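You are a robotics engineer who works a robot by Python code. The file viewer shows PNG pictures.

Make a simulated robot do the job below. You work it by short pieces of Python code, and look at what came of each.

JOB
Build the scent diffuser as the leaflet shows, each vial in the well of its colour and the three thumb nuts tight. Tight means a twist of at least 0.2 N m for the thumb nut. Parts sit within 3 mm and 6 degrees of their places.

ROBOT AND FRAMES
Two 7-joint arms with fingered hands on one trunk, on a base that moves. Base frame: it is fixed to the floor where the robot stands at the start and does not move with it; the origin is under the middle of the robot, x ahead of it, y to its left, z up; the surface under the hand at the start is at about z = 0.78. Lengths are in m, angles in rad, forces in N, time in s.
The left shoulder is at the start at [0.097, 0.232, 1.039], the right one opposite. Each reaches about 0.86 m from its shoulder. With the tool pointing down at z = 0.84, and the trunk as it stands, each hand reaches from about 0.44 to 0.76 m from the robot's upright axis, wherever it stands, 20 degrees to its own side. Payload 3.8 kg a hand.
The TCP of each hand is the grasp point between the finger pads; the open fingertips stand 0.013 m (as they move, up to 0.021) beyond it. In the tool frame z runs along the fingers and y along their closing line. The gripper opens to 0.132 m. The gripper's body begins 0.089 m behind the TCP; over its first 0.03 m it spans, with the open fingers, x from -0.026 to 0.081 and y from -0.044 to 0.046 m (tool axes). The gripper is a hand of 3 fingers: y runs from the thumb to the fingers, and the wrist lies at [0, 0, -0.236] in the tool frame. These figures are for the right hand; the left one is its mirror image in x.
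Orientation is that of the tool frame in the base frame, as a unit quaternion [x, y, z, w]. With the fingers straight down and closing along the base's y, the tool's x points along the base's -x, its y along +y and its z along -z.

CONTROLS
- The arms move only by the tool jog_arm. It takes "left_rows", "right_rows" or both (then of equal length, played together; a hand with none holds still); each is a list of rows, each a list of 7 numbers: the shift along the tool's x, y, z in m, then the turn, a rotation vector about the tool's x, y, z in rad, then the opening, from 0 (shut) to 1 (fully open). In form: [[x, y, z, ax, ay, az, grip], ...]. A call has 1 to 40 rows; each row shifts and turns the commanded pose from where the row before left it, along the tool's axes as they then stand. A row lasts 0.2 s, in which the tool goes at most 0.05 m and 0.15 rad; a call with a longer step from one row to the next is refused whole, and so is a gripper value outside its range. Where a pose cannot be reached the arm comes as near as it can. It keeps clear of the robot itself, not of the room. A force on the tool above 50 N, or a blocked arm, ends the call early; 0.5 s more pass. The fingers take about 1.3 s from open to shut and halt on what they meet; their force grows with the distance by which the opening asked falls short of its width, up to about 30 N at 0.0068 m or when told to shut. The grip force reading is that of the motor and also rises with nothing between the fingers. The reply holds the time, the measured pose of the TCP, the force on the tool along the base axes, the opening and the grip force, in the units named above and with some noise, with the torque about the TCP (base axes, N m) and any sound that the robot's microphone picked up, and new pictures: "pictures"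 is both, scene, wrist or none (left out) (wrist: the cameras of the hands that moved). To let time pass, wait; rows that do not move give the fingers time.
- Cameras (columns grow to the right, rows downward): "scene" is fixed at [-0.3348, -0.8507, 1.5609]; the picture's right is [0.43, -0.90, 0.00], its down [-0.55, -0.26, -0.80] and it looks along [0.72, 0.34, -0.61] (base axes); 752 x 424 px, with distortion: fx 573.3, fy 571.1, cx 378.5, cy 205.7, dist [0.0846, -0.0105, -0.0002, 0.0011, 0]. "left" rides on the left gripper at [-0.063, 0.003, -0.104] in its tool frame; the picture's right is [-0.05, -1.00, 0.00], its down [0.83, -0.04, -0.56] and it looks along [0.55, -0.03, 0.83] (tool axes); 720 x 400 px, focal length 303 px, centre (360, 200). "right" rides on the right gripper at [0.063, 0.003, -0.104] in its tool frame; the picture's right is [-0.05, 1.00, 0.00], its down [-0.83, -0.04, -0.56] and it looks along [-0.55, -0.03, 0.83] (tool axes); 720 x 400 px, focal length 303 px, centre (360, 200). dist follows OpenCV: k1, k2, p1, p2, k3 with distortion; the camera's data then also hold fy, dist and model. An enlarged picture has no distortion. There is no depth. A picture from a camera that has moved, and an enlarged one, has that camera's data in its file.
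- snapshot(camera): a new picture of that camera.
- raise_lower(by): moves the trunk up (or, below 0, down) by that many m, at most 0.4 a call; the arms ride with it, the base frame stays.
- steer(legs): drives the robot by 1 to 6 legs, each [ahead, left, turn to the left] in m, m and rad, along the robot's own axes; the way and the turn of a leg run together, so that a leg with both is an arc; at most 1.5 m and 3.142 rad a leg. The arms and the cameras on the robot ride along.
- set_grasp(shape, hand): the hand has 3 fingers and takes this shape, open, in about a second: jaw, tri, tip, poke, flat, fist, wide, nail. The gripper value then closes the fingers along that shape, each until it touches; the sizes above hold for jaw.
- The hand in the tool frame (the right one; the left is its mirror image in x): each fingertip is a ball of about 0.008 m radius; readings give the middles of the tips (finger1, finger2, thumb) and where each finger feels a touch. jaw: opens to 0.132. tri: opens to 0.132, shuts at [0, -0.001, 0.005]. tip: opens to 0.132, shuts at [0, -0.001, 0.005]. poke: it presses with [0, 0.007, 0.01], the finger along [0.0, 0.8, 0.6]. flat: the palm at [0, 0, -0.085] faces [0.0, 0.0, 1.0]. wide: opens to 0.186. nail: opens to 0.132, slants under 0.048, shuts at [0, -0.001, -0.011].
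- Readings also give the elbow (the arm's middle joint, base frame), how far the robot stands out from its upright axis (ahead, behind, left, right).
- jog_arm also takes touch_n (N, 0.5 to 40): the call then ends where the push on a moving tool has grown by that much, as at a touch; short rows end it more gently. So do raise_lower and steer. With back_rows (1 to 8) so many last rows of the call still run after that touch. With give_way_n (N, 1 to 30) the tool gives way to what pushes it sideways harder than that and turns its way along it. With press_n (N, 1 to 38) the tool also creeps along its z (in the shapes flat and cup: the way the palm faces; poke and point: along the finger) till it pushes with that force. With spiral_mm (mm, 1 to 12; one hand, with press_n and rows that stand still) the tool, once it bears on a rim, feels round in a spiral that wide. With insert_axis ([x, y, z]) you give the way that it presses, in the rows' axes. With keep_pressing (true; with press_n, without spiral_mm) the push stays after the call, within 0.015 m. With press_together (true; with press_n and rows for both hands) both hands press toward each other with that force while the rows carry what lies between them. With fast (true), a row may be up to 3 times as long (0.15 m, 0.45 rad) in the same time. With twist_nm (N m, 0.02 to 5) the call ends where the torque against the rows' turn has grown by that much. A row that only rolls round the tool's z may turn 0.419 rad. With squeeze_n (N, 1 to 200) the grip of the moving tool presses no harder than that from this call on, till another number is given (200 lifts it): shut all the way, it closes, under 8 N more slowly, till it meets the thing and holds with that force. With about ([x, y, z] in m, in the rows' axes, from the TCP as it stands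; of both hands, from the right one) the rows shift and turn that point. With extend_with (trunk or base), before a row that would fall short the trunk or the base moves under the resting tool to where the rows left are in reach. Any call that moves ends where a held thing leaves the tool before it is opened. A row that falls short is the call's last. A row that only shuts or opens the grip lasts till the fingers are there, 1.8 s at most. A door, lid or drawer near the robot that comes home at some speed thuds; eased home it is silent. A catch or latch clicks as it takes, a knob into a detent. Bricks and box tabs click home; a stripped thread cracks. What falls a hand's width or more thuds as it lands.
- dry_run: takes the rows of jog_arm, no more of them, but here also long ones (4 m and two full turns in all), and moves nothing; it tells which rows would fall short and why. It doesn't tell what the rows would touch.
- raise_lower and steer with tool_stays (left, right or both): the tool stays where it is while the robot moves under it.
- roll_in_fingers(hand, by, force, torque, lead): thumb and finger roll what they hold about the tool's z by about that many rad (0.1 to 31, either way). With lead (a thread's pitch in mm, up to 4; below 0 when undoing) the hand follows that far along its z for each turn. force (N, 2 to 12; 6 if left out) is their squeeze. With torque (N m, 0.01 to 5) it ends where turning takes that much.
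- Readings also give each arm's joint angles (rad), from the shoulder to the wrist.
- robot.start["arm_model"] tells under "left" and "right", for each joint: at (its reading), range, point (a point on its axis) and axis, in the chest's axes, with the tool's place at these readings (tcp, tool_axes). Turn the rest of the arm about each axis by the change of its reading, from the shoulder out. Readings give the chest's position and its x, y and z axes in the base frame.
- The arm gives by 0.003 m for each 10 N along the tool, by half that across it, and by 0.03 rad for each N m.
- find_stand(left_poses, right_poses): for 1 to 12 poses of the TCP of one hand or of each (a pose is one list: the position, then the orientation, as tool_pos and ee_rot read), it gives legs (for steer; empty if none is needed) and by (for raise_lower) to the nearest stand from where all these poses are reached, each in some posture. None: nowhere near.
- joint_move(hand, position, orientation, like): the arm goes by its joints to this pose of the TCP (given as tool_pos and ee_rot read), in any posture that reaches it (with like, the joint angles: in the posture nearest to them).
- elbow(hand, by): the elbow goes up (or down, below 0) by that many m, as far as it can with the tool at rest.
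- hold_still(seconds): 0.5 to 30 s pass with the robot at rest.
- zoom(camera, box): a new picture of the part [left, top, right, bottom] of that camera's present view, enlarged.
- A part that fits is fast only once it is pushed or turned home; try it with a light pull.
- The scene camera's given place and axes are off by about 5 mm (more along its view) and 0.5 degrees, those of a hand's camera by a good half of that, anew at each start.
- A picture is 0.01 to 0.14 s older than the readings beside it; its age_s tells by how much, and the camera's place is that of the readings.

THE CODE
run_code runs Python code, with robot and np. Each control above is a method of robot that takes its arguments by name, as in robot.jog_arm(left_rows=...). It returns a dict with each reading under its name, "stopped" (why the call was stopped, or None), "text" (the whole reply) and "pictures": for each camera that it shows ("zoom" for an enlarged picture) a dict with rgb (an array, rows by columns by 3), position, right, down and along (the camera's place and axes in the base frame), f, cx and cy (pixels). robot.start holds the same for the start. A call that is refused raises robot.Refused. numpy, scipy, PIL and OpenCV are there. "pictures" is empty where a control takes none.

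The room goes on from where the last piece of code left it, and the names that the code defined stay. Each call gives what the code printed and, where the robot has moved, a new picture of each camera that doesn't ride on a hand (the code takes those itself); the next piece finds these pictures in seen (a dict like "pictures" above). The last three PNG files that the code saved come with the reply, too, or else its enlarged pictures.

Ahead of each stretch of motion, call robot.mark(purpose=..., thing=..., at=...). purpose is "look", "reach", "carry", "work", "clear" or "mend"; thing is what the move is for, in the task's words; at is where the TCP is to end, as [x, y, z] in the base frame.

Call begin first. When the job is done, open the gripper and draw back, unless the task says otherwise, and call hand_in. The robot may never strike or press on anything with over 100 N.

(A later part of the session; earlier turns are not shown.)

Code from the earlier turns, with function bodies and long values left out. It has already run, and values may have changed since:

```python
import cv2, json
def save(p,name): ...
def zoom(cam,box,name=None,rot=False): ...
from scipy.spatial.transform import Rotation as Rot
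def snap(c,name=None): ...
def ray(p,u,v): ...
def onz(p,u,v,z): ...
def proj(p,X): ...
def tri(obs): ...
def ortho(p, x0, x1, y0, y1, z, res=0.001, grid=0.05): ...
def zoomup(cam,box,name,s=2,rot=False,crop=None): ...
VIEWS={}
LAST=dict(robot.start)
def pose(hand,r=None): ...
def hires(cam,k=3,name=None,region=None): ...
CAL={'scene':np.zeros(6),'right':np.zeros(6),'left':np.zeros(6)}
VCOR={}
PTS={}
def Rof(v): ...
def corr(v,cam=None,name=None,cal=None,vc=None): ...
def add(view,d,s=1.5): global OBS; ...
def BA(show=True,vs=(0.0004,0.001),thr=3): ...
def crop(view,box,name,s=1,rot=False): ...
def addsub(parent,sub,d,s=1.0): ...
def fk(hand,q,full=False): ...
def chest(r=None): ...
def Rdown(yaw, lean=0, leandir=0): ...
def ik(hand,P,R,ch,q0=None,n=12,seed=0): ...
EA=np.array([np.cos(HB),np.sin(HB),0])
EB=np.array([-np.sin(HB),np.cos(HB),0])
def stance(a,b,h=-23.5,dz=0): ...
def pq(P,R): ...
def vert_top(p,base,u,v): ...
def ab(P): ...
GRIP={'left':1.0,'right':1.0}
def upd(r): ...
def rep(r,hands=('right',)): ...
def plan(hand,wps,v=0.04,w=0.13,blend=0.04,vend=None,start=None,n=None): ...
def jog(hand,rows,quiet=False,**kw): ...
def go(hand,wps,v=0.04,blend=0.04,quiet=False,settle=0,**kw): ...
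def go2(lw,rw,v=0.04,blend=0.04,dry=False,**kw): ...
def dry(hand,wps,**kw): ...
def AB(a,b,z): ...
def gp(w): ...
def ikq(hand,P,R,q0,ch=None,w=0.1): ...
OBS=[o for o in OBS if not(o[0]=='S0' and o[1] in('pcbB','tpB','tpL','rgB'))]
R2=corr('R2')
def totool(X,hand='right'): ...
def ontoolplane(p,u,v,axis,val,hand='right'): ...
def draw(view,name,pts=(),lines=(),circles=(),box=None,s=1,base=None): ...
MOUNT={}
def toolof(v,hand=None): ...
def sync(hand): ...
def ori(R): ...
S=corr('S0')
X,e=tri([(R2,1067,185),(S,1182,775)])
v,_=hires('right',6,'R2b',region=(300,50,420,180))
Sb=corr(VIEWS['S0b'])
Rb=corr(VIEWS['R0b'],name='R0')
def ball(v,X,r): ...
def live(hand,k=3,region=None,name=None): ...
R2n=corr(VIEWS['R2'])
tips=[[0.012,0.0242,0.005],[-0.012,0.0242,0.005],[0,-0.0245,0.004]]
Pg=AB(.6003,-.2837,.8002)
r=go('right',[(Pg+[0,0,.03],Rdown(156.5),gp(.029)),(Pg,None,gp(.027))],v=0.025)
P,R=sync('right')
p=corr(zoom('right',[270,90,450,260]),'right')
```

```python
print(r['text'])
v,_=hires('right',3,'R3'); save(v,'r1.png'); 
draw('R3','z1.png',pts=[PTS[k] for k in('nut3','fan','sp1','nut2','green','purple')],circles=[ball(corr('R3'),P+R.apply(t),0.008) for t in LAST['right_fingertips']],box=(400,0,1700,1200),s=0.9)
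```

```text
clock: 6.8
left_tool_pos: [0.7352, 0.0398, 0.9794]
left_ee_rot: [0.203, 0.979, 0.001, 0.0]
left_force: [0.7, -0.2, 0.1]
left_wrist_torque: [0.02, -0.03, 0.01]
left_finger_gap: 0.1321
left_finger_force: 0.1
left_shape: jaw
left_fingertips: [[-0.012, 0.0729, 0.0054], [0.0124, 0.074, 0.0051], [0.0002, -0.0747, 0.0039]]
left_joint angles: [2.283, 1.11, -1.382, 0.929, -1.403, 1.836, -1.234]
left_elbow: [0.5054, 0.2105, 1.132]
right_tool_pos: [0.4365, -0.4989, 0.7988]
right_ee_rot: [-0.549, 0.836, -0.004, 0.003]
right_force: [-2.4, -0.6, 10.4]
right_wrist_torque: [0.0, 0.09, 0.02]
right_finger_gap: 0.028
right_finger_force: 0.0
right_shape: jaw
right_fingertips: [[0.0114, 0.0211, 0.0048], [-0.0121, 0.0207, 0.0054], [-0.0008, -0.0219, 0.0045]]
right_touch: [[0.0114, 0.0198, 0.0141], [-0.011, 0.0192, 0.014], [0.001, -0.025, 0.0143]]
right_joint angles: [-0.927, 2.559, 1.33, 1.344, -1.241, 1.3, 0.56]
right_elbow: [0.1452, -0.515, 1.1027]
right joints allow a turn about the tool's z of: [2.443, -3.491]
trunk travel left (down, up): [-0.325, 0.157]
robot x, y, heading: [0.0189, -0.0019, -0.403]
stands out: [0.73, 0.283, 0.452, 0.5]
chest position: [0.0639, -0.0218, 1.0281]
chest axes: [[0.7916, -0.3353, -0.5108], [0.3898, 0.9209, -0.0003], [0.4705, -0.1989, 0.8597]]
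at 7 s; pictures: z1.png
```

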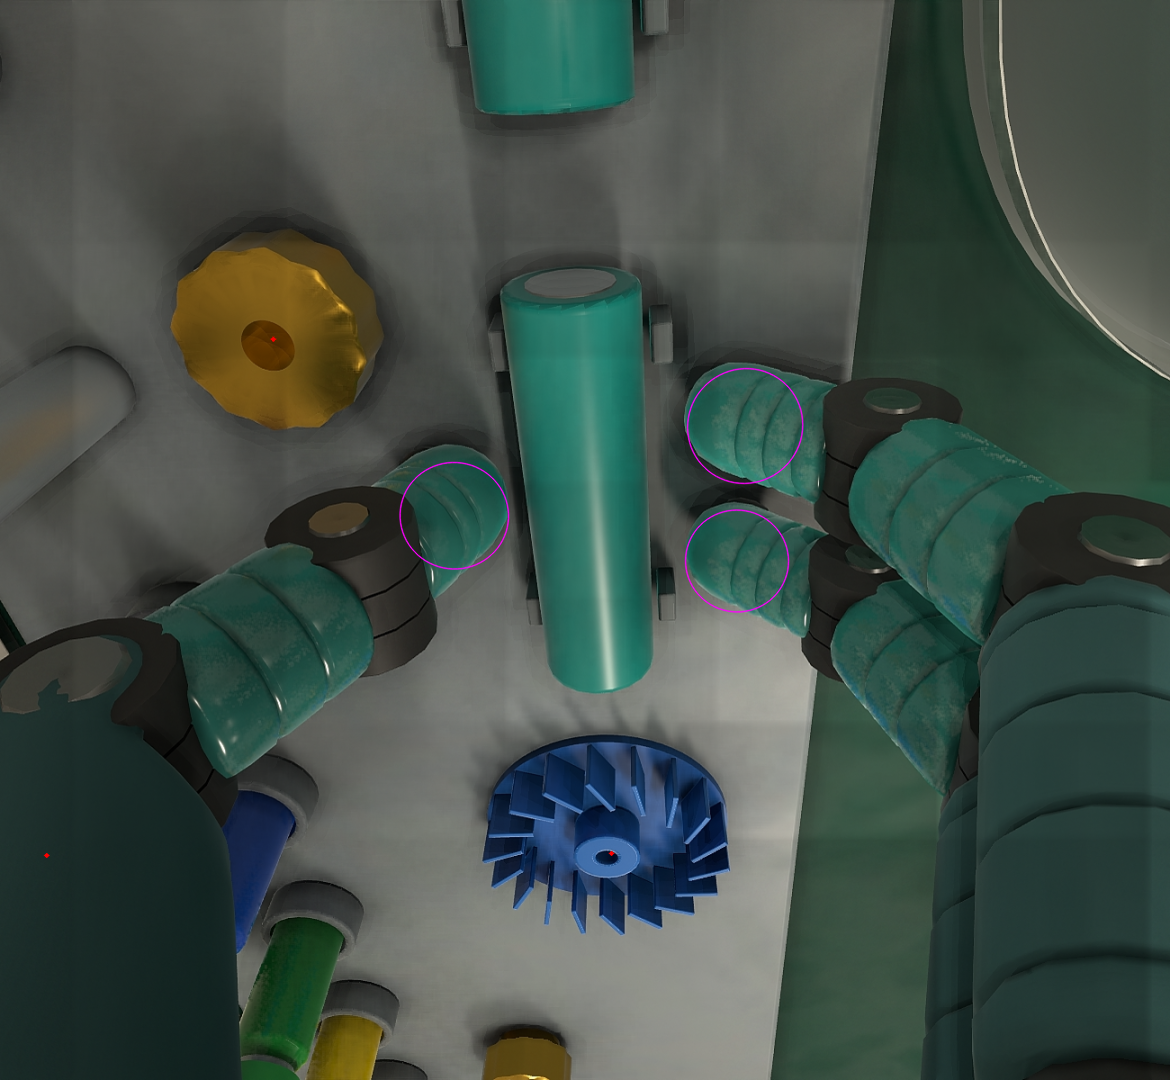

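```python
def nudge(hand,d,grip=None,n=1,settle=0,dR=None,**kw):
    P,R=pose(hand); g=GRIP[hand] if grip is None else grip
    rv=np.zeros(3) if dR is None else R.inv().apply(dR)
    row=[float(x) for x in np.concatenate([R.inv().apply(d)/n,rv/n])]+[g]
    return jog(hand,[row]*n+[[0]*6+[g]]*settle,**kw)
def grip(hand,g,**kw): return jog(hand,[[0]*6+[g]],**kw)
P,R=pose('right'); d=R.inv().apply(0.0006*EA+[0,0,0.0042])
r=jog('right',[[*map(float,d),0,0,0,gp(.024)],[0]*6+[0.0]],squeeze_n=14)
print(r.get('right_fingertips'),r.get('right_touch'))
for i in range(4):
    r=upd(robot.hold_still(seconds=0.5)); a=np.array(r['right_tool_pos']); b=np.array(r['left_tool_pos'])
    P,R=toolof(snap('right'),'right'); Pl,Rl=toolof(snap('left'),'left')
    print(a,(P-a)*1000,ori(R),r['right_ee_rot'],r['right_force'],'|',b,(Pl-b)*1000)
```

```text
stopped: None | t 7.9
 right P [ 0.4368 -0.4998  0.7995] yaw 156.6 zaxis [ 0.007 -0.003 -1.   ] F [-0.2, -0.7, 0.4] T [-0.01, 0.02, 0.03] gap 0.0207 gf 14.2 q [-0.92, 2.56, 1.33, 1.34, -1.24, 1.3, 0.56]
 note: right joints allow a turn about the tool's z of: [2.443, -3.491]
[[0.0122, 0.0168, 0.0037], [-0.012, 0.0161, 0.0042], [-0.0005, -0.0153, 0.0017]] [[0.0119, 0.0108, 0.0039], [-0.0115, 0.0096, 0.0037], [0.0007, -0.0083, 0.0034]]
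[ 0.4368 -0.4998  0.7996] [1.1884 1.354  1.1725] yaw 156.57 z [ 0.0075 -0.0025 -1.    ] [-0.549, 0.836, -0.004, 0.003] [0.4, -0.5, -0.2] | [0.7354 0.0393 0.9797] [-1.2195  0.5734 -0.2069]
[ 0.4368 -0.4998  0.7996] [1.183  1.3553 1.1717] yaw 156.56 z [ 0.0075 -0.0025 -1.    ] [-0.549, 0.836, -0.003, 0.002] [1.2, -0.8, -0.5] | [0.7354 0.0393 0.9797] [-1.2308  0.5754 -0.3001]
[ 0.4368 -0.4998  0.7996] [1.183  1.3553 1.1717] yaw 156.56 z [ 0.0075 -0.0025 -1.    ] [-0.549, 0.836, -0.003, 0.002] [0.9, -0.4, -0.1] | [0.7354 0.0393 0.9797] [-1.224   0.5728 -0.2045]
[ 0.4368 -0.4998  0.7996] [1.1773 1.356  1.1705] yaw 156.57 z [ 0.0074 -0.0025 -1.    ] [-0.549, 0.836, -0.003, 0.002] [0.3, -0.3, 0.0] | [0.7354 0.0393 0.9797] [-1.2195  0.5734 -0.2069]
at 10 s; pictures: scene
```

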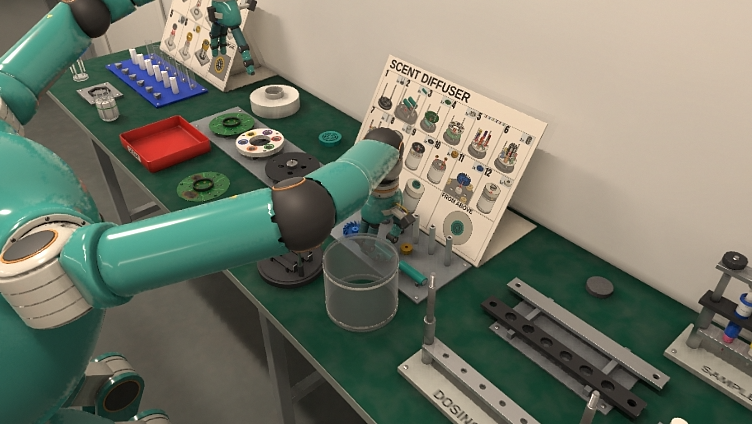

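```python
v,_=hires('left',3,'L2x',region=(240,0,480,133))
a=cv2.cvtColor(VIEWS['L2']['rgb'][10:390,730:1430],cv2.COLOR_RGB2GRAY).astype(np.float32); b=cv2.cvtColor(v['rgb'][10:390,10:710],cv2.COLOR_RGB2GRAY).astype(np.float32)
print('shift px',cv2.phaseCorrelate(a,b))
for n in('L2','L2x'): print(VIEWS[n]['position'],VIEWS[n]['right'],VIEWS[n]['along'])
X=PTS['pcbB']; print(proj(VIEWS['L2'],X),proj(v,X)+[720,0])
add('R3',{k:(u/0.9+400,w/0.9) for k,(u,w) in dict(nut3=(268,345),fan=(607,857)).items()})
v,_=hires('right',3,'R4'); crop('R4',[0,0,2160,1200],'z1.png',0.65)
```

```text
shift px ((-2.96358063219742, -2.137858579428837), 0.9370858031290549)
[0.7954 0.0181 1.0834] [-0.3496 -0.9369 -0.0016] [-0.5192  0.1952 -0.832 ]
[0.7931 0.0174 1.0835] [-0.35   -0.9367 -0.0007] [-0.5202  0.1949 -0.8315]
[[991.5474 136.8049]] [[985.1027 128.1386]]
at 10 s; pictures: z1.png
```

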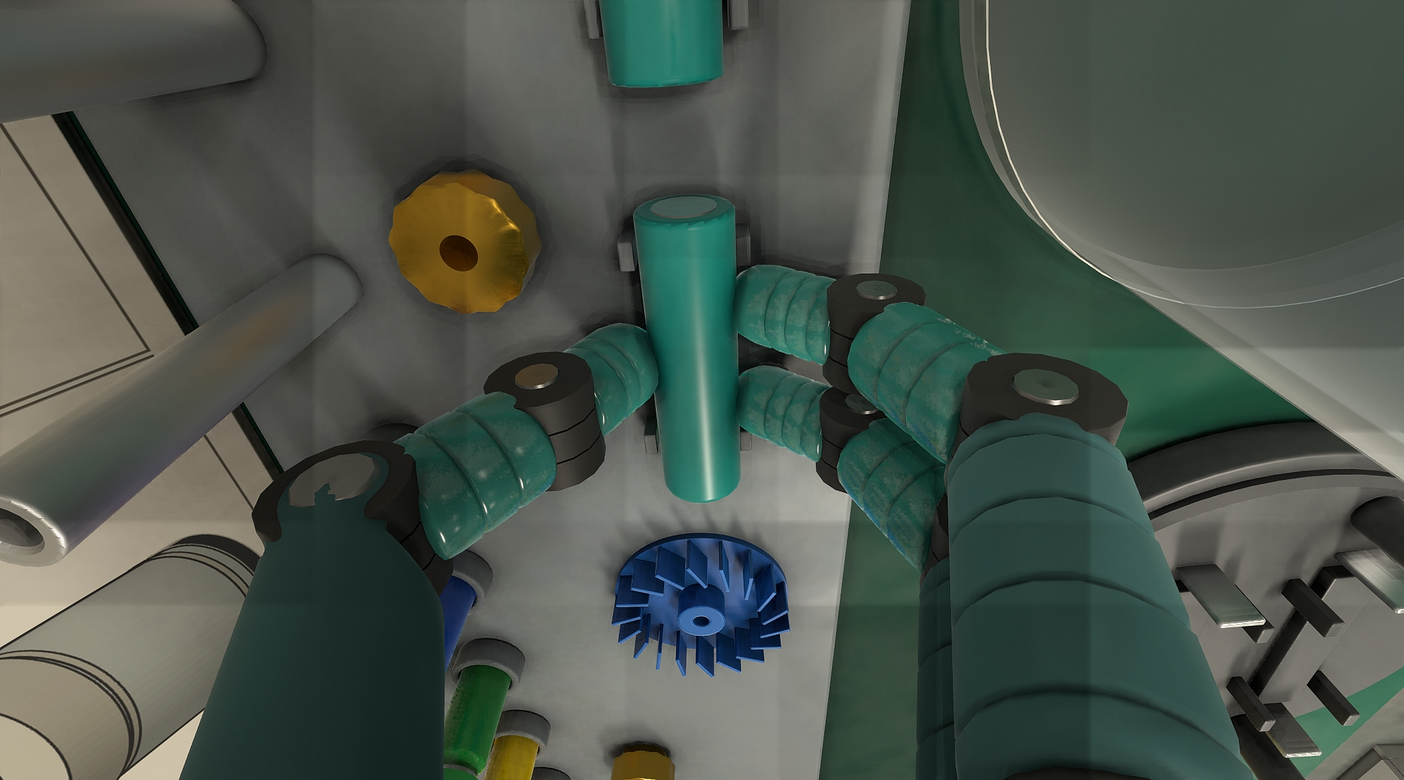

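```python
READ={'R0':([0.3758,-0.4278,0.9906],[0,1,0,0]),'L0':([0.3658,-0.0733,1.0597],[0,1,0,0]),'R1':([0.1978,-0.5426,0.9901],[0.199,0.98,0,-0.001]),'L1':([0.3264,-0.2125,1.0599],[0.199,0.98,0,0]),
 'R2':([0.4423,-0.4995,0.8768],None),'L2':([0.7355,0.0395,0.979],None),'R3':([0.4365,-0.4989,0.7988],[-0.549,0.836,-0.004,0.003]),'R4':([0.4368,-0.4998,0.7996],[-0.549,0.836,-0.0035,0.0025])}
def Rz_axis(yaw,z):
    z=np.array(z,float); z/=np.linalg.norm(z); y=np.array([np.cos(np.radians(yaw)),np.sin(np.radians(yaw)),0]); y[2]=-(y[:2]@z[:2])/z[2]; y/=np.linalg.norm(y); return Rot.from_matrix(np.stack([np.cross(y,z),y,z],1))
READ['R2']=(READ['R2'][0],Rz_axis(156.3,[-.002,-.001,-1]).as_quat()); READ['L2']=(READ['L2'][0],Rz_axis(66.6,[.002,.002,-1]).as_quat())
add('R4',{k:(u/0.65,w/0.65) for k,(u,w) in dict(nut3=(458,254),fan=(701,620),cFR=(1241,624),pF4=(1329,630),pF1=(1267,722),pF3=(1346,718)).items()})
RAW={n:{k:np.array(VIEWS[n][k]) for k in('position','right','down','along')} for n in READ}
def setpose(n,wp,wr):
    v=VIEWS[n]; raw=dict(v); raw.update(RAW[n]); Pc,Rc=toolof(raw); Pr,Rr=np.array(READ[n][0]),Rot.from_quat(READ[n][1])
    R=Rc*Rot.from_rotvec((Rc.inv()*Rr).as_rotvec()*wr); t,Rm=MOUNT[v['cam']]
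    pos=(1-wp)*raw['position']+wp*(Pr+R.apply(t)); M=(R*Rm).as_matrix(); v.update(position=pos,right=M[:,0],down=M[:,1],along=M[:,2])
def cost():
    c=0
    for o in OBS:
        if o[1] in PTS: c+=min(((proj(corr(o[0]),PTS[o[1]])[0]-o[2:4])**2).sum()/o[4]**2,20)
    return c,sum(((e[:3]/0.0004)**2).sum()+((e[3:]/0.001)**2).sum() for e in VCOR.values())
for wp,wr in[(0,0),(0.5,0.5),(1,0),(1,1),(0.5,0),(0.5,1)]:
    for n in READ: setpose(n,wp,wr)
    BA(show=False); print(wp,wr,np.round(cost(),1),(CAL['right']*1000).round(1),(CAL['left']*1000).round(1),PTS['scrFR'],PTS['rodB'])
```

```text
0 0 [ 268.3 1412. ] [ 2.7 -1.8  3.4  3.6 -2.8  6.9] [ 2.2  4.7 -1.8 -0.7  0.5  0.2] [ 0.3568 -0.6068  0.7866] [ 0.3881 -0.3667  0.9311]
0.5 0.5 [ 266.8 1589.3] [ 2.7 -1.4  3.7  3.8 -2.8  6.9] [ 1.4  4.1 -1.  -1.   0.4  0.6] [ 0.3574 -0.6068  0.7857] [ 0.3887 -0.3665  0.9303]
1 0 [ 268.  1610.8] [ 2.5 -0.8  3.7  4.6 -2.9  6.8] [ 1.3  4.2 -0.3 -1.1  0.7 -0.8] [ 0.3575 -0.6066  0.7856] [ 0.389  -0.3664  0.9301]
1 1 [ 274.5 1690.4] [ 2.5 -0.9  3.6  3.7 -3.   6.8] [ 1.1  3.9 -0.4 -1.1  0.3  0.9] [ 0.3577 -0.6069  0.7854] [ 0.389  -0.3665  0.93  ]
0.5 0 [ 264.3 1549.3] [ 2.8 -1.3  3.7  4.3 -2.8  6.8] [ 1.6  4.3 -1.  -1.   0.6 -0.3] [ 0.3572 -0.6066  0.7859] [ 0.3886 -0.3664  0.9304]
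0.5 1 [ 270.5 1628.4] [ 2.7 -1.4  3.7  3.4 -2.9  6.9] [ 1.3  3.8 -1.1 -1.   0.2  1.4] [ 0.3575 -0.6069  0.7856] [ 0.3888 -0.3665  0.9302]
at 10 s; pictures: none, as the robot has not moved
```

```python
for wp,wr in[(0,0),(1,0)]:
    for n in READ: setpose(n,wp,wr)
    BA(vs=(0.001,0.0015))
draw('R4','z1.png',pts=[PTS[k] for k in('nut3','fan','cFR','cFL','cNR','cNL','pF1','pF2','pF3','pF4','pN1','pN2')],box=(1600,600,2160,1200),s=1.3)
```

```text
scene [ 2.3 -1.2  1.4 -5.4  8.2  8.3] sd [2.3 2.5 3.5 1.7 2.1 2.1]
right [ 2.5 -1.8  3.6  3.2 -2.9  6. ] sd [0.9 1.5 2.1 1.6 2.  2.3]
left [ 2.4  5.2 -1.3  0.2  1.  -1.6] sd [1.5 1.9 2.1 2.2 2.3 2.4]
L0 14 rms 1.93 [-1.3  0.1 -0.  -0.2  0.6 -0.3] [('cFR', [0.3, -7.4]), ('pF1', [-1.5, 3.2]), ('bosA', [-3.0, -3.1])]
L1 7 rms 0.73 [ 1.1 -0.5  0.1  0.5 -1.2  0.7] []
L2 20 rms 0.39 [-0.3 -0.2  0.3 -0.5  0.5 -0.2] []
R0 29 rms 1.54 [-0.3 -0.1  0.7 -1.4 -0.1  1.9] [('cFR', [2.1, 8.7]), ('pF1', [-1.4, -4.5]), ('pF3', [-1.3, -2.8])]
R1 25 rms 0.79 [ 0.3  0.6  1.1  1.4 -0.2  0.1] []
R2 13 rms 1.39 [ 0.  -0.4  0.6 -0.1  0.6  1. ] [('fan', [-6.3, -1.9])]
R3 2 rms 0.39 [ 0.4 -0.2 -1.4 -0.4  0.1 -0.2] []
R4 6 rms 55.77 [ -0.    0.8  -2.3   0.5  -0.6 -39.2] [('fan', [29.0, 1.5]), ('cFR', [76.9, -8.1]), ('pF1', [-126.8, 16.1]), ('pF3', [-118.4, 11.9])]
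S0 51 rms 0.62 [0. 0. 0. 0. 0. 0.] [('cFR', [0.5, -2.1])]
scene [ 2.5 -2.   2.9 -6.1  8.2  8. ] sd [2.3 2.5 3.4 1.7 2.1 2.1]
right [ 2.3 -0.6  3.7  3.5 -2.9  5.7] sd [1.  1.5 2.  1.6 2.  2.3]
left [ 1.6  4.7 -0.4  0.1  0.9 -2.1] sd [1.5 1.8 2.  2.2 2.3 2.4]
L0 14 rms 1.93 [-1.3  0.2 -0.  -0.2  0.6 -0.3] [('cFR', [0.3, -7.4]), ('pF1', [-1.5, 3.2]), ('bosA', [-3.0, -3.2])]
L1 7 rms 0.73 [ 0.4 -0.2 -0.   0.6 -0.9  0.5] []
L2 20 rms 0.44 [ 0.2 -0.4  0.3 -0.6  0.2  0. ] []
R0 29 rms 1.53 [-0.9  0.5  0.1 -1.3  0.4  2. ] [('cFR', [2.1, 8.6]), ('pF1', [-1.4, -4.5]), ('pF3', [-1.3, -2.8])]
R1 25 rms 0.80 [ 0.8 -0.1  0.7  1.  -0.2 -0. ] []
R2 13 rms 1.47 [-2.3 -0.5  0.6  0.1  1.2  1.3] [('fan', [-6.7, -2.2])]
R3 2 rms 0.22 [ 1.  -0.7 -0.  -0.2 -0.2 -0.4] []
R4 6 rms 55.69 [  1.4   1.6  -2.4   0.4  -0.8 -39.8] [('fan', [28.2, 0.9]), ('cFR', [76.7, -8.0]), ('pF1', [-126.8, 16.4]), ('pF3', [-118.2, 12.3])]
S0 51 rms 0.61 [0. 0. 0. 0. 0. 0.] [('cFR', [0.6, -2.1])]
at 10 s; pictures: z1.png
```

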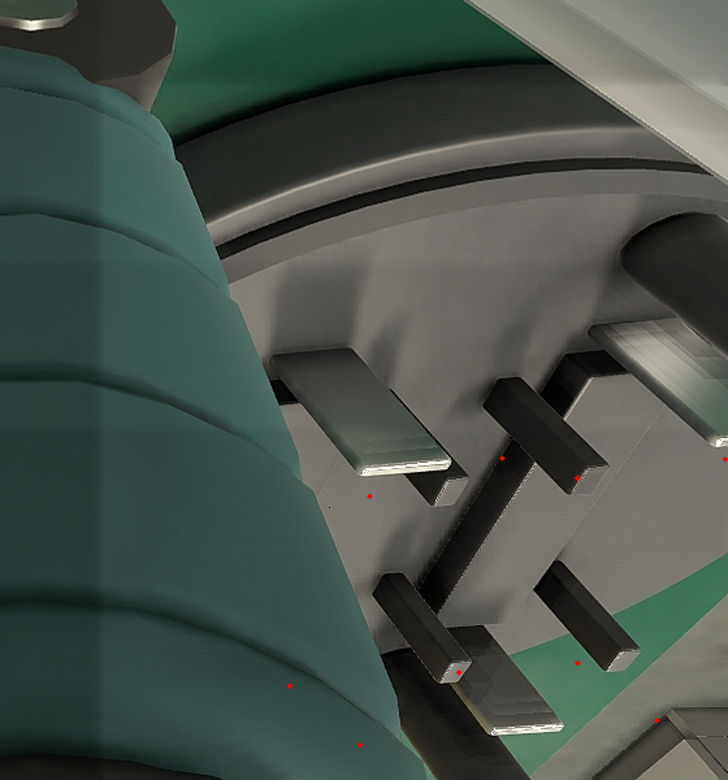

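```python
OBS=[o for o in OBS if not(o[0]=='R4' and o[1] not in('nut3','fan'))]
add('R4',{k:(u/1.3+1600,w/1.3+600) for k,(u,w) in dict(cFR=(405,467),pF4=(449,491),pN2=(590,479),pN1=(457,671),pN3=(624,659),cNL=(529,729)).items()})
VCOR.clear()
for wp,wr in[(0,0),(1,0),(0.5,0),(0.5,0.5),(0.5,1)]:
    for n in READ: setpose(n,wp,wr)
    BA(show=False,vs=(0.0006,0.001)); print(wp,wr,np.round(cost(),1),(CAL['right']*1000).round(1),(CAL['left']*1000).round(1),PTS['scrFR'],PTS['rodB'])
    print({k:(e[:3]*1000).round(1).tolist() for k,e in VCOR.items()})
```

```text
0 0 [72.8 35. ] [ 3.4 -1.9  3.3  4.4 -2.2  4.7] [ 0.   5.1 -1.7  0.7 -0.5 -1.2] [ 0.3573 -0.6064  0.7851] [ 0.3887 -0.3652  0.9298]
{'L0': [-0.6, 0.3, 0.0], 'L1': [0.5, -0.4, 0.1], 'L2': [-0.2, -0.1, 0.1], 'R0': [0.3, -0.1, 0.0], 'R1': [-0.1, 0.4, 0.5], 'R2': [0.9, 0.5, -0.4], 'R3': [0.0, 0.2, -0.6], 'R4': [-0.9, -1.0, 0.3]}
1 0 [72.2 30. ] [ 3.2 -0.8  3.6  4.8 -2.1  4.5] [-0.8  4.5 -0.5  0.4 -0.4 -2.1] [ 0.3583 -0.6062  0.7842] [ 0.3898 -0.3649  0.9288]
{'L0': [-0.6, 0.4, 0.0], 'L1': [-0.0, -0.2, 0.0], 'L2': [0.3, -0.3, 0.0], 'R0': [-0.3, 0.6, -0.4], 'R1': [0.3, -0.3, 0.1], 'R2': [-1.2, 0.4, -0.4], 'R3': [0.7, -0.2, 0.5], 'R4': [0.5, -0.3, 0.1]}
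0.5 0 [71.4 14.2] [ 3.3 -1.4  3.5  4.6 -2.1  4.6] [-0.4  4.8 -1.1  0.5 -0.4 -1.7] [ 0.3578 -0.6063  0.7846] [ 0.3892 -0.365   0.9293]
{'L0': [-0.6, 0.3, 0.0], 'L1': [0.2, -0.3, 0.1], 'L2': [0.1, -0.2, 0.0], 'R0': [0.0, 0.2, -0.2], 'R1': [0.1, 0.0, 0.3], 'R2': [-0.1, 0.4, -0.4], 'R3': [0.4, 0.0, -0.0], 'R4': [-0.2, -0.6, 0.2]}
0.5 0.5 [72.1 13. ] [ 3.3 -1.4  3.4  4.2 -2.2  4.7] [-0.5  4.6 -1.2  0.6 -0.5 -0.8] [ 0.3579 -0.6064  0.7845] [ 0.3893 -0.3651  0.9292]
{'L0': [-0.5, 0.4, -0.0], 'L1': [0.2, -0.3, 0.1], 'L2': [0.0, -0.1, 0.1], 'R0': [0.0, 0.3, -0.3], 'R1': [0.1, -0.0, 0.2], 'R2': [-0.2, 0.5, -0.3], 'R3': [0.4, 0.0, 0.0], 'R4': [-0.1, -0.7, 0.1]}
0.5 1 [74.1 13.9] [ 3.3 -1.5  3.4  3.7 -2.2  4.7] [-0.7  4.4 -1.2  0.6 -0.7  0. ] [ 0.3581 -0.6066  0.7844] [ 0.3894 -0.3652  0.9292]
{'L0': [-0.3, 0.4, -0.1], 'L1': [0.1, -0.3, 0.1], 'L2': [0.0, -0.1, 0.1], 'R0': [-0.0, 0.3, -0.4], 'R1': [0.1, -0.1, 0.2], 'R2': [-0.2, 0.5, -0.2], 'R3': [0.4, 0.0, 0.1], 'R4': [-0.1, -0.8, 0.1]}
at 10 s; pictures: none, as the robot has not moved
```

```python
for n in READ: setpose(n,0.5,0.5)
add('R2',dict(bat1e=(1067,185))); add('R3',dict(bat1e=(570/.9+400,284/.9))); add('S0',dict(bat1e=(1182,775)))
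BA(show=False,vs=(0.0005,0.001)); print(PTS['bat1e'],ab(PTS['bat1e']))
def fuse(v,hand):
    Pc,Rc=toolof(v,hand); Pr,Rr=np.array(LAST[hand+'_tool_pos']),Rot.from_quat(LAST[hand+'_ee_rot'])
    R=Rc*Rot.from_rotvec((Rc.inv()*Rr).as_rotvec()*0.5); t,Rm=MOUNT[hand]
    v['position']=0.5*np.array(v['position'])+0.5*(Pr+R.apply(t)); M=(R*Rm).as_matrix(); v.update(right=M[:,0],down=M[:,1],along=M[:,2]); v['cam']=hand
    return v
def look(hand,name,k=3,region=None):
    snap(hand); v,_=hires(hand,k,name,region); fuse(v,hand); VCOR.pop(name,None); return v
def tooltrue(name):
    v=VIEWS[name]; return toolof(corr(v,name=name,cal=np.zeros(6)))
def est(hand):
    snap(hand); return toolof(fuse(snap(hand),hand),hand)
def camtool(name):
    # the view with its pose given in the tool frame
    v=VIEWS[name] if isinstance(name,str) else name; t,Rm=MOUNT[v['cam']]; M=Rm.as_matrix(); o=dict(v); o.update(position=t,right=M[:,0],down=M[:,1],along=M[:,2]); return corr(o)
CMD={}
CMD['right']=(tooltrue('R4')[0],Rz_axis(156.65,[0.003,-0.0024,-1])); CMD['left']=(AB(0.66,0.33,0.98),Rdown(66.5))
_plan=plan
def plan(hand,wps,start=None,**kw): return _plan(hand,wps,start=start or CMD[hand],**kw)
def advance(hand,rows,r):
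    if r.get('stopped'):
        CMD[hand]=est(hand); return
    P,R=CMD[hand]
    for row in rows: P=P+R.apply(row[:3]); R=R*Rot.from_rotvec(row[3:6])
    CMD[hand]=(P,R)
def jog(hand,rows,quiet=False,**kw):
    r=upd(robot.jog_arm(**{hand+'_rows':rows},**kw)); GRIP[hand]=rows[-1][6]; advance(hand,rows,r)
    if any(k in kw for k in('press_n','give_way_n','spiral_mm')): CMD[hand]=est(hand)
    if not quiet: rep(r,(hand,))
    return r
def go2(lw,rw,v=0.04,blend=0.04,dry=False,settle=0,**kw):
    a=plan('left',lw,v=v,blend=blend); b=plan('right',rw,v=v,blend=blend); n=max(len(a),len(b))
    a=plan('left',lw,v=v,blend=blend,n=n); b=plan('right',rw,v=v,blend=blend,n=n); assert n<=40,n
    if dry: print(n,robot.dry_run(left_rows=a,right_rows=b)['text']); return
    r=upd(robot.jog_arm(left_rows=a,right_rows=b,**kw)); GRIP['left']=a[-1][6]; GRIP['right']=b[-1][6]; advance('left',a,r); advance('right',b,r); rep(r,('left','right')); return r
def nudge(hand,d,grip=None,n=1,settle=0,dR=None,**kw):
    P,R=CMD[hand]; g=GRIP[hand] if grip is None else grip
    rv=np.zeros(3) if dR is None else R.inv().apply(dR)
    row=[float(x) for x in np.concatenate([R.inv().apply(d)/n,rv/n])]+[g]
    return jog(hand,[row]*n+[[0]*6+[g]]*settle,**kw)
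P,R=tooltrue('R4'); V=corr('R4'); print(ab(P),P[2],ori(R))
z=PTS['bat1e'][2]
e0=onz(V,686/.65,208/.65,z); mid=[(onz(V,l/.65,y/.65,z)+onz(V,r_/.65,y/.65,z))/2 for l,r_,y in[(635,735,220),(663,739,470)]]
ax=mid[1]-mid[0]; ax/=np.linalg.norm(ax); cen=e0+ax*0.0325
print(ab(cen),ab(ax)); BATC=R.inv().apply(cen-P); BATX=R.inv().apply(ax); print(BATC,BATX)
draw(V,'z1.png',circles=[(cen+s*.0325*ax,.009,ax) for s in(-1,1)],box=(850,250,1300,850),s=1.3)
VT=camtool('R4')
def ontp(VT,u,v,axis,val):
    o,d=ray(VT,u,v); return o+d*(val-o[axis])/d[axis]
for n,u,w,x in[('f PIP',1046,386,.021),('f DIP',877,290,.0204),('t DIP',537,376,.0112),('t PIP',335,480,.0128),('f PIP out',1127,400,.021),('t PIP out',254,515,.012)]: print(n,ontp(VT,u/.65,w/.65,0,x))
```

```text
[ 0.4251 -0.5287  0.7959] [ 0.6007 -0.3154]
[ 0.6004 -0.284 ] 0.8003021787329566 yaw 156.58 z [ 0.008  -0.0031 -1.    ]
[ 0.599 -0.283] [0.0072 1.    ]
[-0.001   0.0014  0.0043] [-1.     -0.0085  0.0004]
f PIP [ 0.021   0.0453 -0.0408]
f DIP [ 0.0204  0.0328 -0.0098]
t DIP [ 0.0112 -0.0242 -0.0168]
t PIP [ 0.0128 -0.0442 -0.0428]
f PIP out [ 0.021   0.0528 -0.0443]
t PIP out [ 0.012  -0.0521 -0.0479]
at 10 s; pictures: z1.png
```

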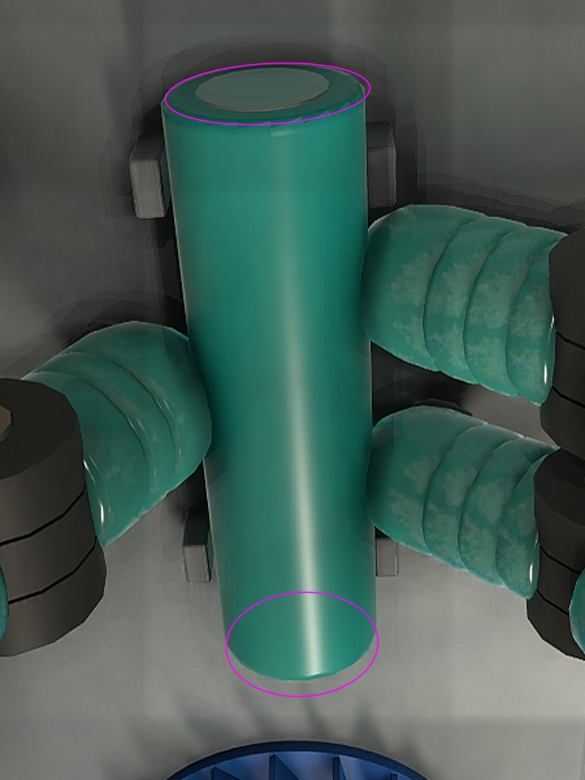

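```python
def baseframe():
    global BC,BU,BV,BANG
    A,B,C=[(PTS['rod'+k]+PTS['bos'+k])[:2]/2 for k in 'ABC']
    M=2*np.array([B-A,C-A]); c=np.linalg.solve(M,[B@B-A@A,C@C-A@A]); v=(A-C)/np.linalg.norm(A-C)
    BC=np.array([*c,0]); BV=np.array([*v,0]); BU=np.array([v[1],-v[0],0]); BANG=np.degrees(np.arctan2(BU[1],BU[0]))
    print('centre',BC,'ang %.2f'%BANG,'R',np.linalg.norm(A-c))
def UV(u,v,z): return BC+u*BU+v*BV+np.array([0,0,z])
def uv(P): return np.array([(P-BC)@BU,(P-BC)@BV,P[2]])
baseframe()
for k in('rodA','rodB','rodC','cNL','cNR','cFL','cFR','pN1','pN2','pN3','pN4'): print(k,uv(PTS[k]))
BATC=np.array([-0.0005,0.0014,0.0043])
Rn=Rdown(BANG+180,11,BANG+180)
def tcp_for(X,R,off): return np.array(X)-R.apply(off)
Ph=tcp_for(UV(-0.019,0,0.838),Rn,BATC)
wps=[(CMD['right'][0]+[0,0,0.07],None,None),(AB(0.565,-0.255,0.965),Rdown(159,4,160),None),(np.array([Ph[0],Ph[1],0.965]),Rn,None),(Ph,None,None,0.025)]
dry('right',wps)
```

```text
centre [ 0.3396 -0.3496  0.    ] ang -17.24 R 0.05198520255841739
rodA [-0.0176  0.049   0.9293]
rodB [ 0.052  -0.      0.9292]
rodC [-0.0176 -0.0489  0.9294]
cNL [-0.0188  0.0349  0.8139]
cNR [-0.0188 -0.0341  0.814 ]
cFL [0.0191 0.0349 0.8139]
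cFR [ 0.0193 -0.0338  0.8138]
pN1 [-0.0075  0.0235  0.8105]
pN2 [-0.0076 -0.0224  0.8104]
pN3 [-0.0298  0.0237  0.8104]
pN4 [-0.0299 -0.0224  0.8104]
15 every row is in reach
right fingertips at the last pose, as now bent (base frame): [[0.305, -0.353, 0.837], [0.312, -0.33, 0.837], [0.337, -0.35, 0.845]]
at 10 s; pictures: scene
```

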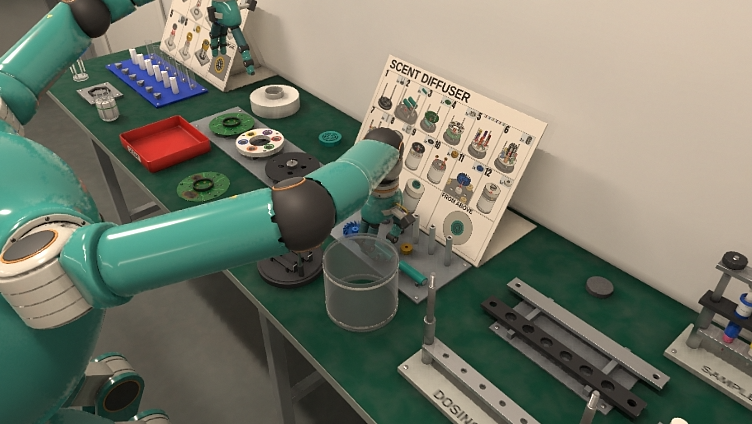

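```python
robot.mark(purpose='carry',thing='first cell',at=tcp_for(UV(-0.019,0,0.811),Rn,BATC).tolist())
r=go('right',wps,v=0.032,blend=[0.04,0.04,0.03])
v=look('right','R5'); P,R=tooltrue('R5'); print(uv(P),ori(R),'cmd',uv(CMD['right'][0]),ori(CMD['right'][1]))
cen=P+R.apply(BATC); ax=R.apply(BATX)
draw('R5','z1.png',pts=[PTS[k] for k in PTS if k[:2] in('cN','cF','pN','pF','bo')],circles=[(cen+s*.032*ax,.009,ax) for s in(-1,1)],box=(500,0,1700,1000),s=1.1)
```

```text
stopped: None | t 13.6
 right P [ 0.3219 -0.3466  0.8444] yaw 162.7 zaxis [ 0.185 -0.057 -0.981] F [0.3, 0.0, 0.1] T [0.02, 0.0, -0.03] gap 0.0197 gf 14.4 q [-0.64, 2.32, 1.32, 2.27, -1.47, 1.23, 1.23]
 note: right joints allow a turn about the tool's z of: [1.745, -4.189]
[-0.0178 -0.0019  0.8449] yaw 162.68 z [ 0.1839 -0.0572 -0.9813] cmd [-0.0184 -0.0005  0.8425] yaw 162.76 z [ 0.1822 -0.0565 -0.9816]
at 14 s; pictures: scene, z1.png
```

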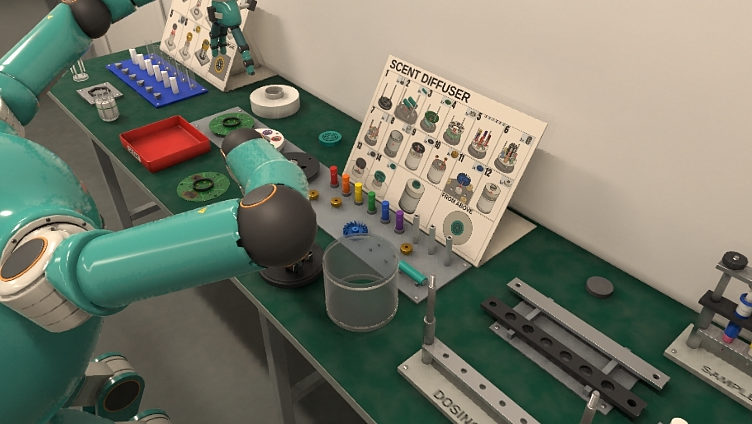

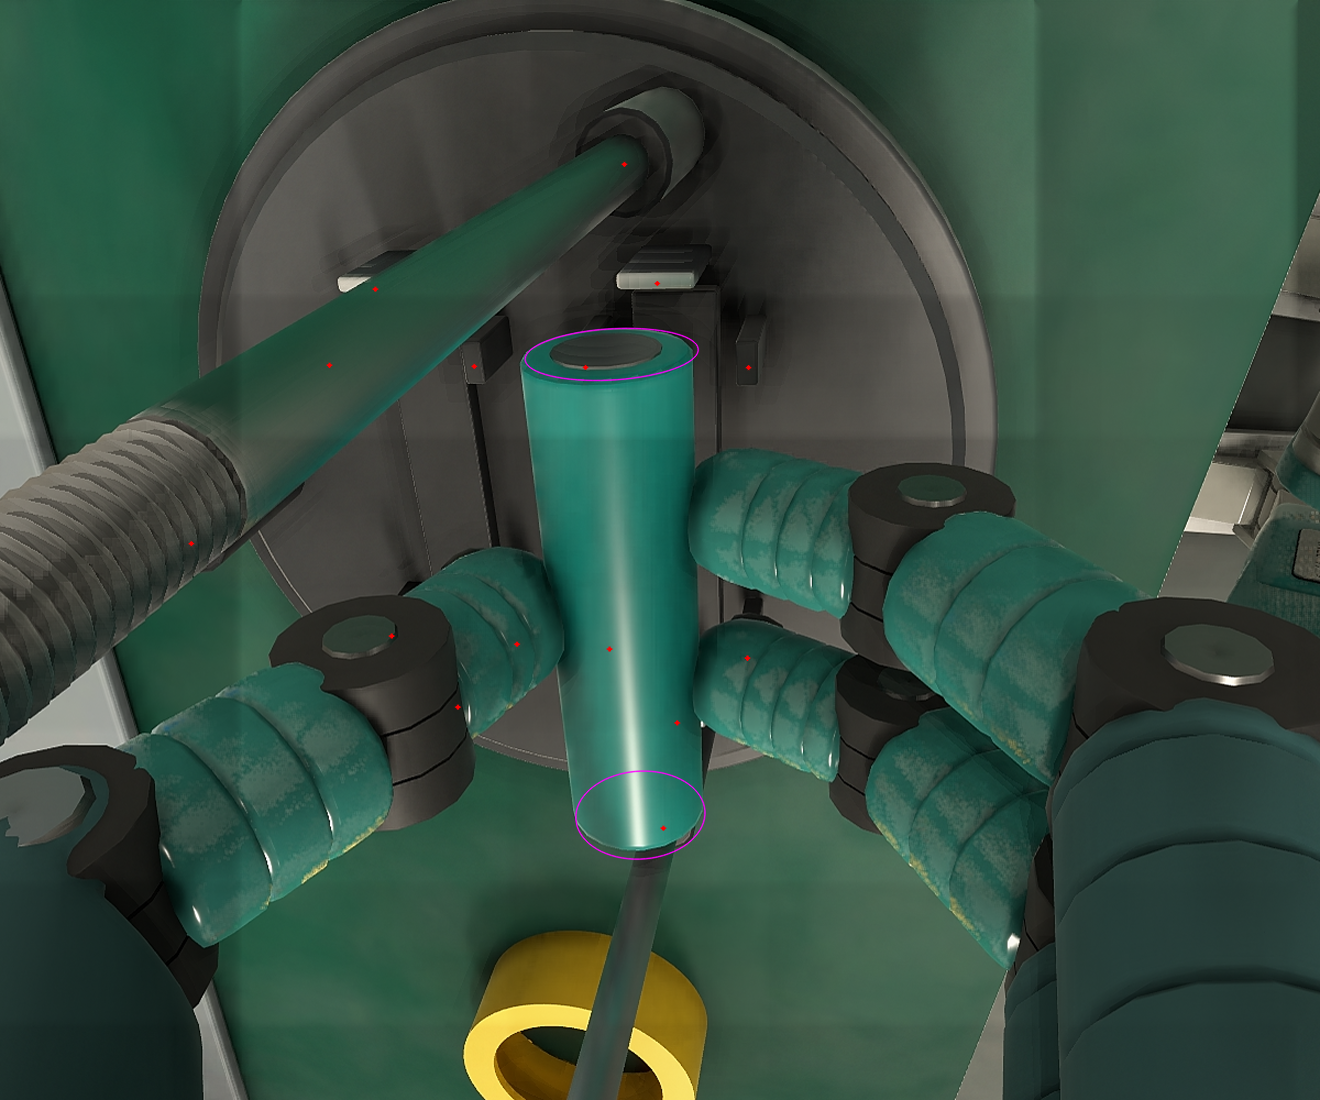

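```python
def addc(view,d,box=(0,0),s=1,sig=1.5): add(view,{k:((u+.5)/s-.5+box[0],(w+.5)/s-.5+box[1]) for k,(u,w) in d.items()},sig)
addc('R5',dict(cNR=(655,281),pN4=(747,367),pF4=(473,367),bosC=(624,162)),(500,0),1.1)
BA(show=False,vs=(0.0005,0.001)); baseframe(); print(VCOR['R5']*1000,CAL['right']*1000)
BATC=np.array([-0.0003,0.0010,0.0043]); BATX=np.array([-1,-0.007,0])
P,R=tooltrue('R5'); cen=P+R.apply(BATC); ax=R.apply(BATX); print(uv(cen),ax@BU,ax@BV,ax[2])
bay=(PTS['cNL']+PTS['cNR'])/2; print(uv(bay))
d=bay-cen; d[2]=0; dyaw=np.arcsin(ax@BU); print(d,np.degrees(dyaw))
Pc,Rc=CMD['right']; Rt=Rot.from_rotvec([0,0,dyaw])*Rc
r=go('right',[(Pc+d+[0,0,0.828-cen[2]],Rt,None)],v=0.01,quiet=True)
r=nudge('right',[0,0,-0.021],n=7,touch_n=2.5)
P,R=est('right'); print(uv(P+R.apply(BATC)),LAST.get('right_touch'))
p=corr(fuse(zoom('right',[260,40,480,300]),'right')); save(p,'z1.png')
```

```text
centre [ 0.3396 -0.3497  0.    ] ang -17.27 R 0.05201032011873988
[-0.0061  0.0498 -0.0522 -0.0004  0.0493 -0.0143] [ 3.297  -1.3787  3.4159  4.1024 -1.9471  4.8236]
[-0.018  -0.0015  0.8405] 0.007725272005609326 0.9999935301172679 0.0015032950621516306
[-0.0187  0.0004  0.8141]
[-0.0001  0.002   0.    ] 0.44262988426562205
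stopped: stopped in row 5 (right hand): the force on the tool changed by as much as was asked; the commanded pose now lies on the row's line, as far along as the tool got | t 15.9
 right P [ 0.322  -0.3453  0.8222] yaw 163.2 zaxis [ 0.185 -0.056 -0.981] F [-1.1, -1.0, -0.8] T [0.02, 0.0, 0.0] gap 0.0199 gf 14.2 q [-0.7, 2.33, 1.32, 2.29, -1.54, 1.2, 1.25]
 note: right joints allow a turn about the tool's z of: [1.745, -4.189] / stopped in row 5 (right hand): the force on the tool changed by as much as was asked; the commanded pose now lies on the row's line, as far along as the tool got
[-0.0184 -0.0006  0.8185] [[0.0113, 0.0094, 0.0041], [-0.011, 0.0097, 0.004], [0.0, -0.0076, 0.0036]]
at 16 s; pictures: scene, z1.png
```

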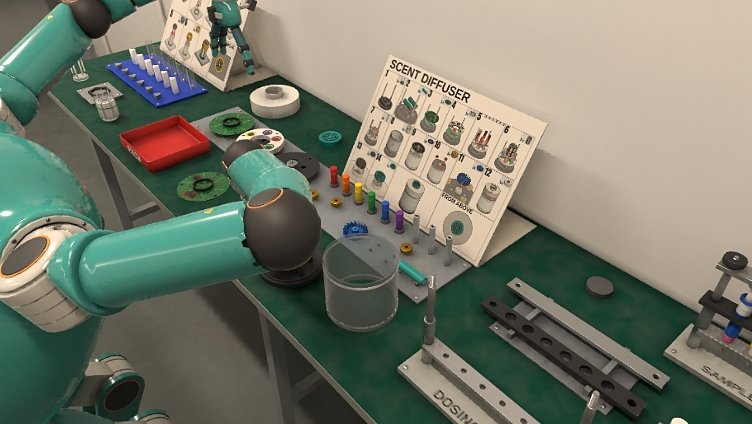

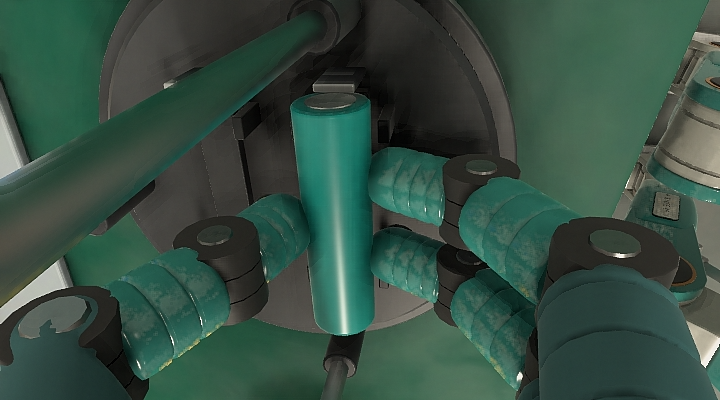

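```python
v=look('right','R6',6,(310,60,430,270)); P,R=tooltrue('R6'); cen=P+R.apply(BATC); ax=R.apply(BATX)
draw('R6','z1.png',pts=[PTS[k] for k in PTS if k[:2] in('cN','cF','pN','pF','bo')],circles=[(cen+s*.032*ax,.009,ax) for s in(-1,1)],s=0.8)
r=upd(robot.hold_still(seconds=0.5)); print(r['right_force'],r['right_wrist_torque'])
```

```text
[-0.9, -0.5, -0.6] [0.0, 0.0, -0.01]
at 16 s; pictures: scene, z1.png
```

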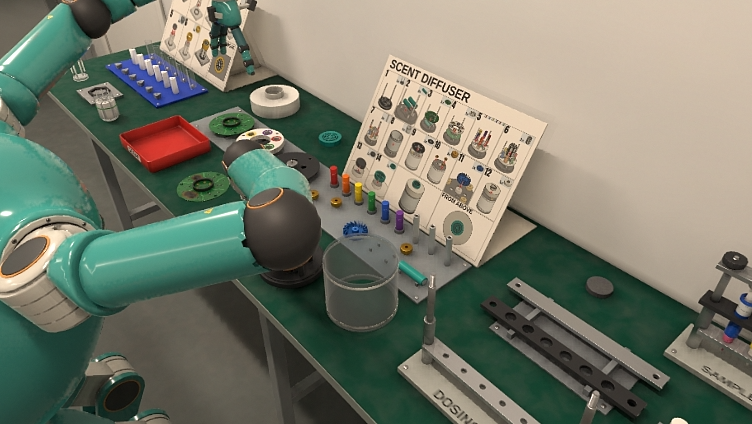

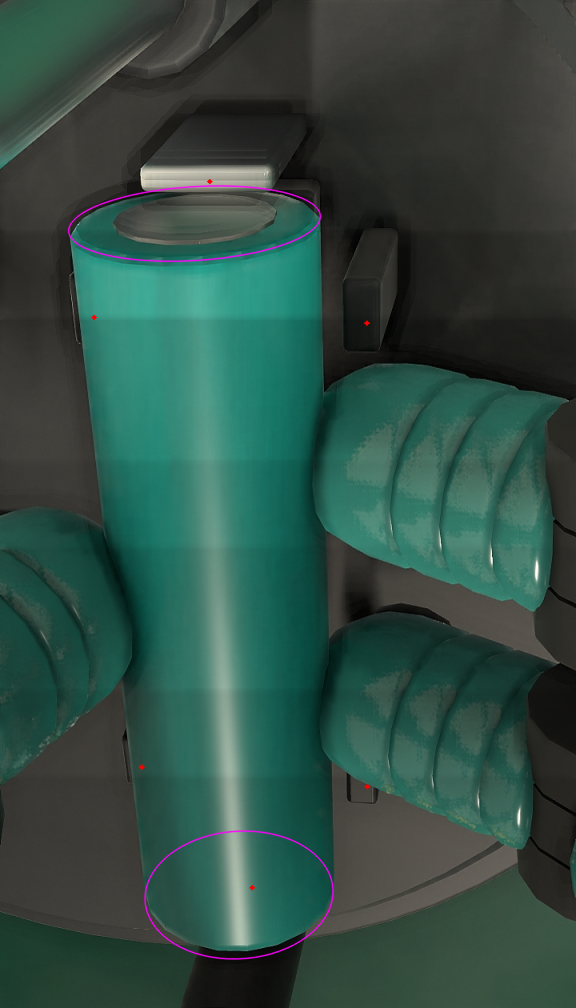

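```python
r=nudge('right',0.0004*BV+[0,0,-0.0105],n=5,touch_n=4)
P,R=est('right'); print(uv(P+R.apply(BATC)),LAST.get('right_touch'))
p=corr(fuse(zoom('right',[280,60,460,260]),'right')); save(p,'z1.png')
```

```text
stopped: stopped in row 3 (right hand): the force on the tool changed by as much as was asked; the commanded pose now lies on the row's line, as far along as the tool got | t 17.4
 right P [ 0.3219 -0.3452  0.8221] yaw 163.2 zaxis [ 0.187 -0.055 -0.981] F [-0.4, -1.2, 1.3] T [0.05, 0.01, 0.01] gap 0.0198 gf 14.1 q [-0.7, 2.33, 1.31, 2.29, -1.54, 1.19, 1.25]
 note: right joints allow a turn about the tool's z of: [1.745, -4.189] / stopped in row 3 (right hand): the force on the tool changed by as much as was asked; the commanded pose now lies on the row's line, as far along as the tool got
[-0.0185 -0.0005  0.8183] [[0.0124, 0.0106, 0.0032], [-0.0105, 0.0103, 0.004], [0.0003, -0.0075, 0.0042]]
at 17 s; pictures: scene, z1.png
```

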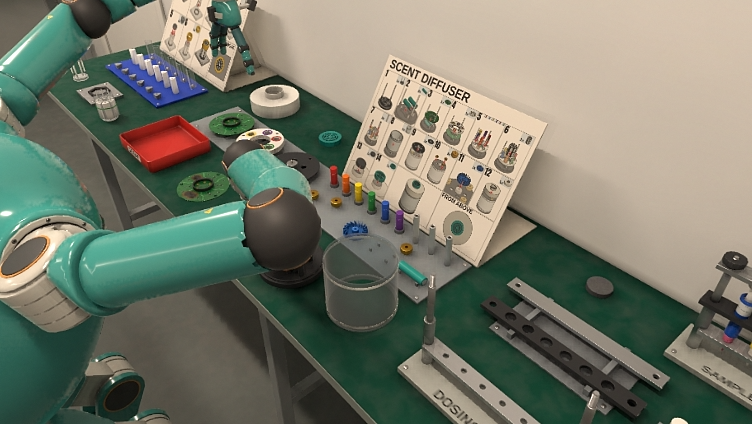

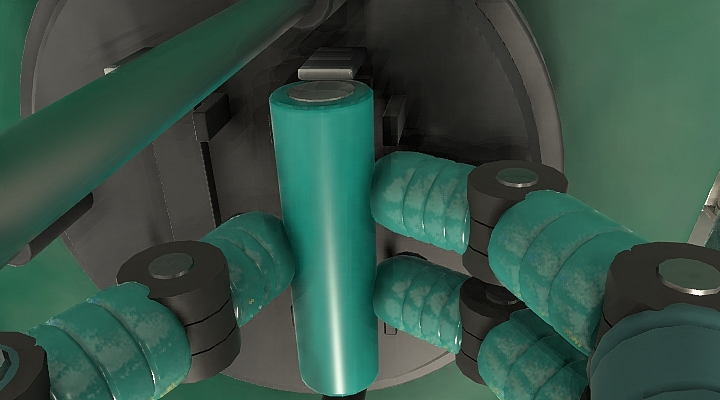

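```python
r=nudge('right',[0,0,-0.001],settle=5,quiet=True)
print(r['text'][r['text'].find('right_tool_pos'):r['text'].find('trunk')])
def wrench(hand,t=1.0):
    r=upd(robot.hold_still(seconds=t)); return np.array(r[hand+'_force']),np.array(r[hand+'_wrist_torque'])
F,T=wrench('right'); print(F,T,'uv F',F@BU,F@BV,'T',T@BU,T@BV,LAST.get('right_touch'),LAST['right_fingertips'])
P,R=est('right'); print(uv(P+R.apply(BATC)))
```

```text
right_tool_pos: [0.3221, -0.3449, 0.8219]
right_ee_rot: [-0.593, 0.799, -0.078, 0.058]
right_force: [-1.7, -4.1, 3.1]
right_mean force: [-1.25, -3.69, 2.88]
right_wrist_torque: [0.02, -0.01, -0.03]
right_finger_gap: 0.0198
right_finger_force: 13.7
right_shape: jaw
right_fingertips: [[0.0122, 0.0168, 0.0037], [-0.012, 0.0161, 0.0042], [-0.0005, -0.0153, 0.0017]]
right_touch: [[0.0123, 0.0102, 0.004], [-0.0107, 0.0096, 0.0034], [-0.0001, -0.008, 0.0042]]
right_joint angles: [-0.7, 2.337, 1.312, 2.286, -1.543, 1.196, 1.257]
right_elbow: [0.0787, -0.5372, 1.1373]
right joints allow a turn about the tool's z of: [1.745, -4.189]

[-2.5 -3.5  2.6] [-0.01 -0.02  0.02] uv F -1.3483812705272664 -4.084344249606206 T -0.003612489565189039 -0.022066941771378298 [[0.0116, 0.0099, 0.0034], [-0.011, 0.0104, 0.0041], [0.0005, -0.0082, 0.0037]] [[0.0122, 0.0168, 0.0037], [-0.012, 0.0161, 0.0042], [-0.0005, -0.0153, 0.0017]]
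[-0.0188  0.      0.8185]
at 20 s; pictures: scene
```

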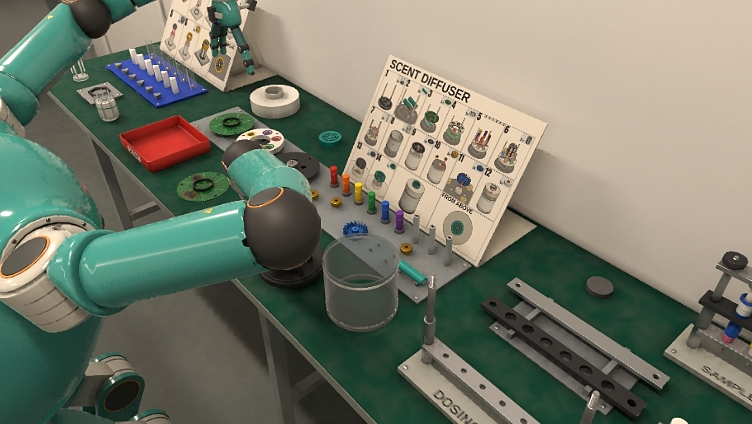

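```python
def wrench(hand,n=6):
    Fs=[];Ts=[]
    for i in range(n):
        r=upd(robot.hold_still(seconds=0.5)); Fs.append(r.get(hand+'_mean force',r[hand+'_force'])); Ts.append(r[hand+'_wrist_torque'])
    return np.mean(Fs,0),np.mean(Ts,0),np.std(Ts,0)
F,T,sT=wrench('right',8); print(F,T,sT,'uv F',F@BU,F@BV,'T',T@BU,T@BV, [k for k in LAST if 'mean' in k],LAST.get('left_mean force'))
v=look('right','R7',6,(330,190,430,270)); save(v,'z1.png')
v,_=hires('left',6,'L2y',region=(640,225,720,310)); save(v,'z2.png')
v,_=hires('scene',6,'Sx',region=(250,240,340,295)); save(v,'z3.png')
```

```text
[-1.4888 -3.7913  2.8962] [ 0.0088  0.0075 -0.0037] [0.0252 0.012  0.0158] uv F -0.2962564420352396 -4.062288178545759 T 0.006129320897740454 0.009759299428366884 ['left_mean force', 'right_mean force'] [-0.18, -0.45, -0.02]
at 24 s; pictures: scene, z1.png, z2.png, z3.png
```

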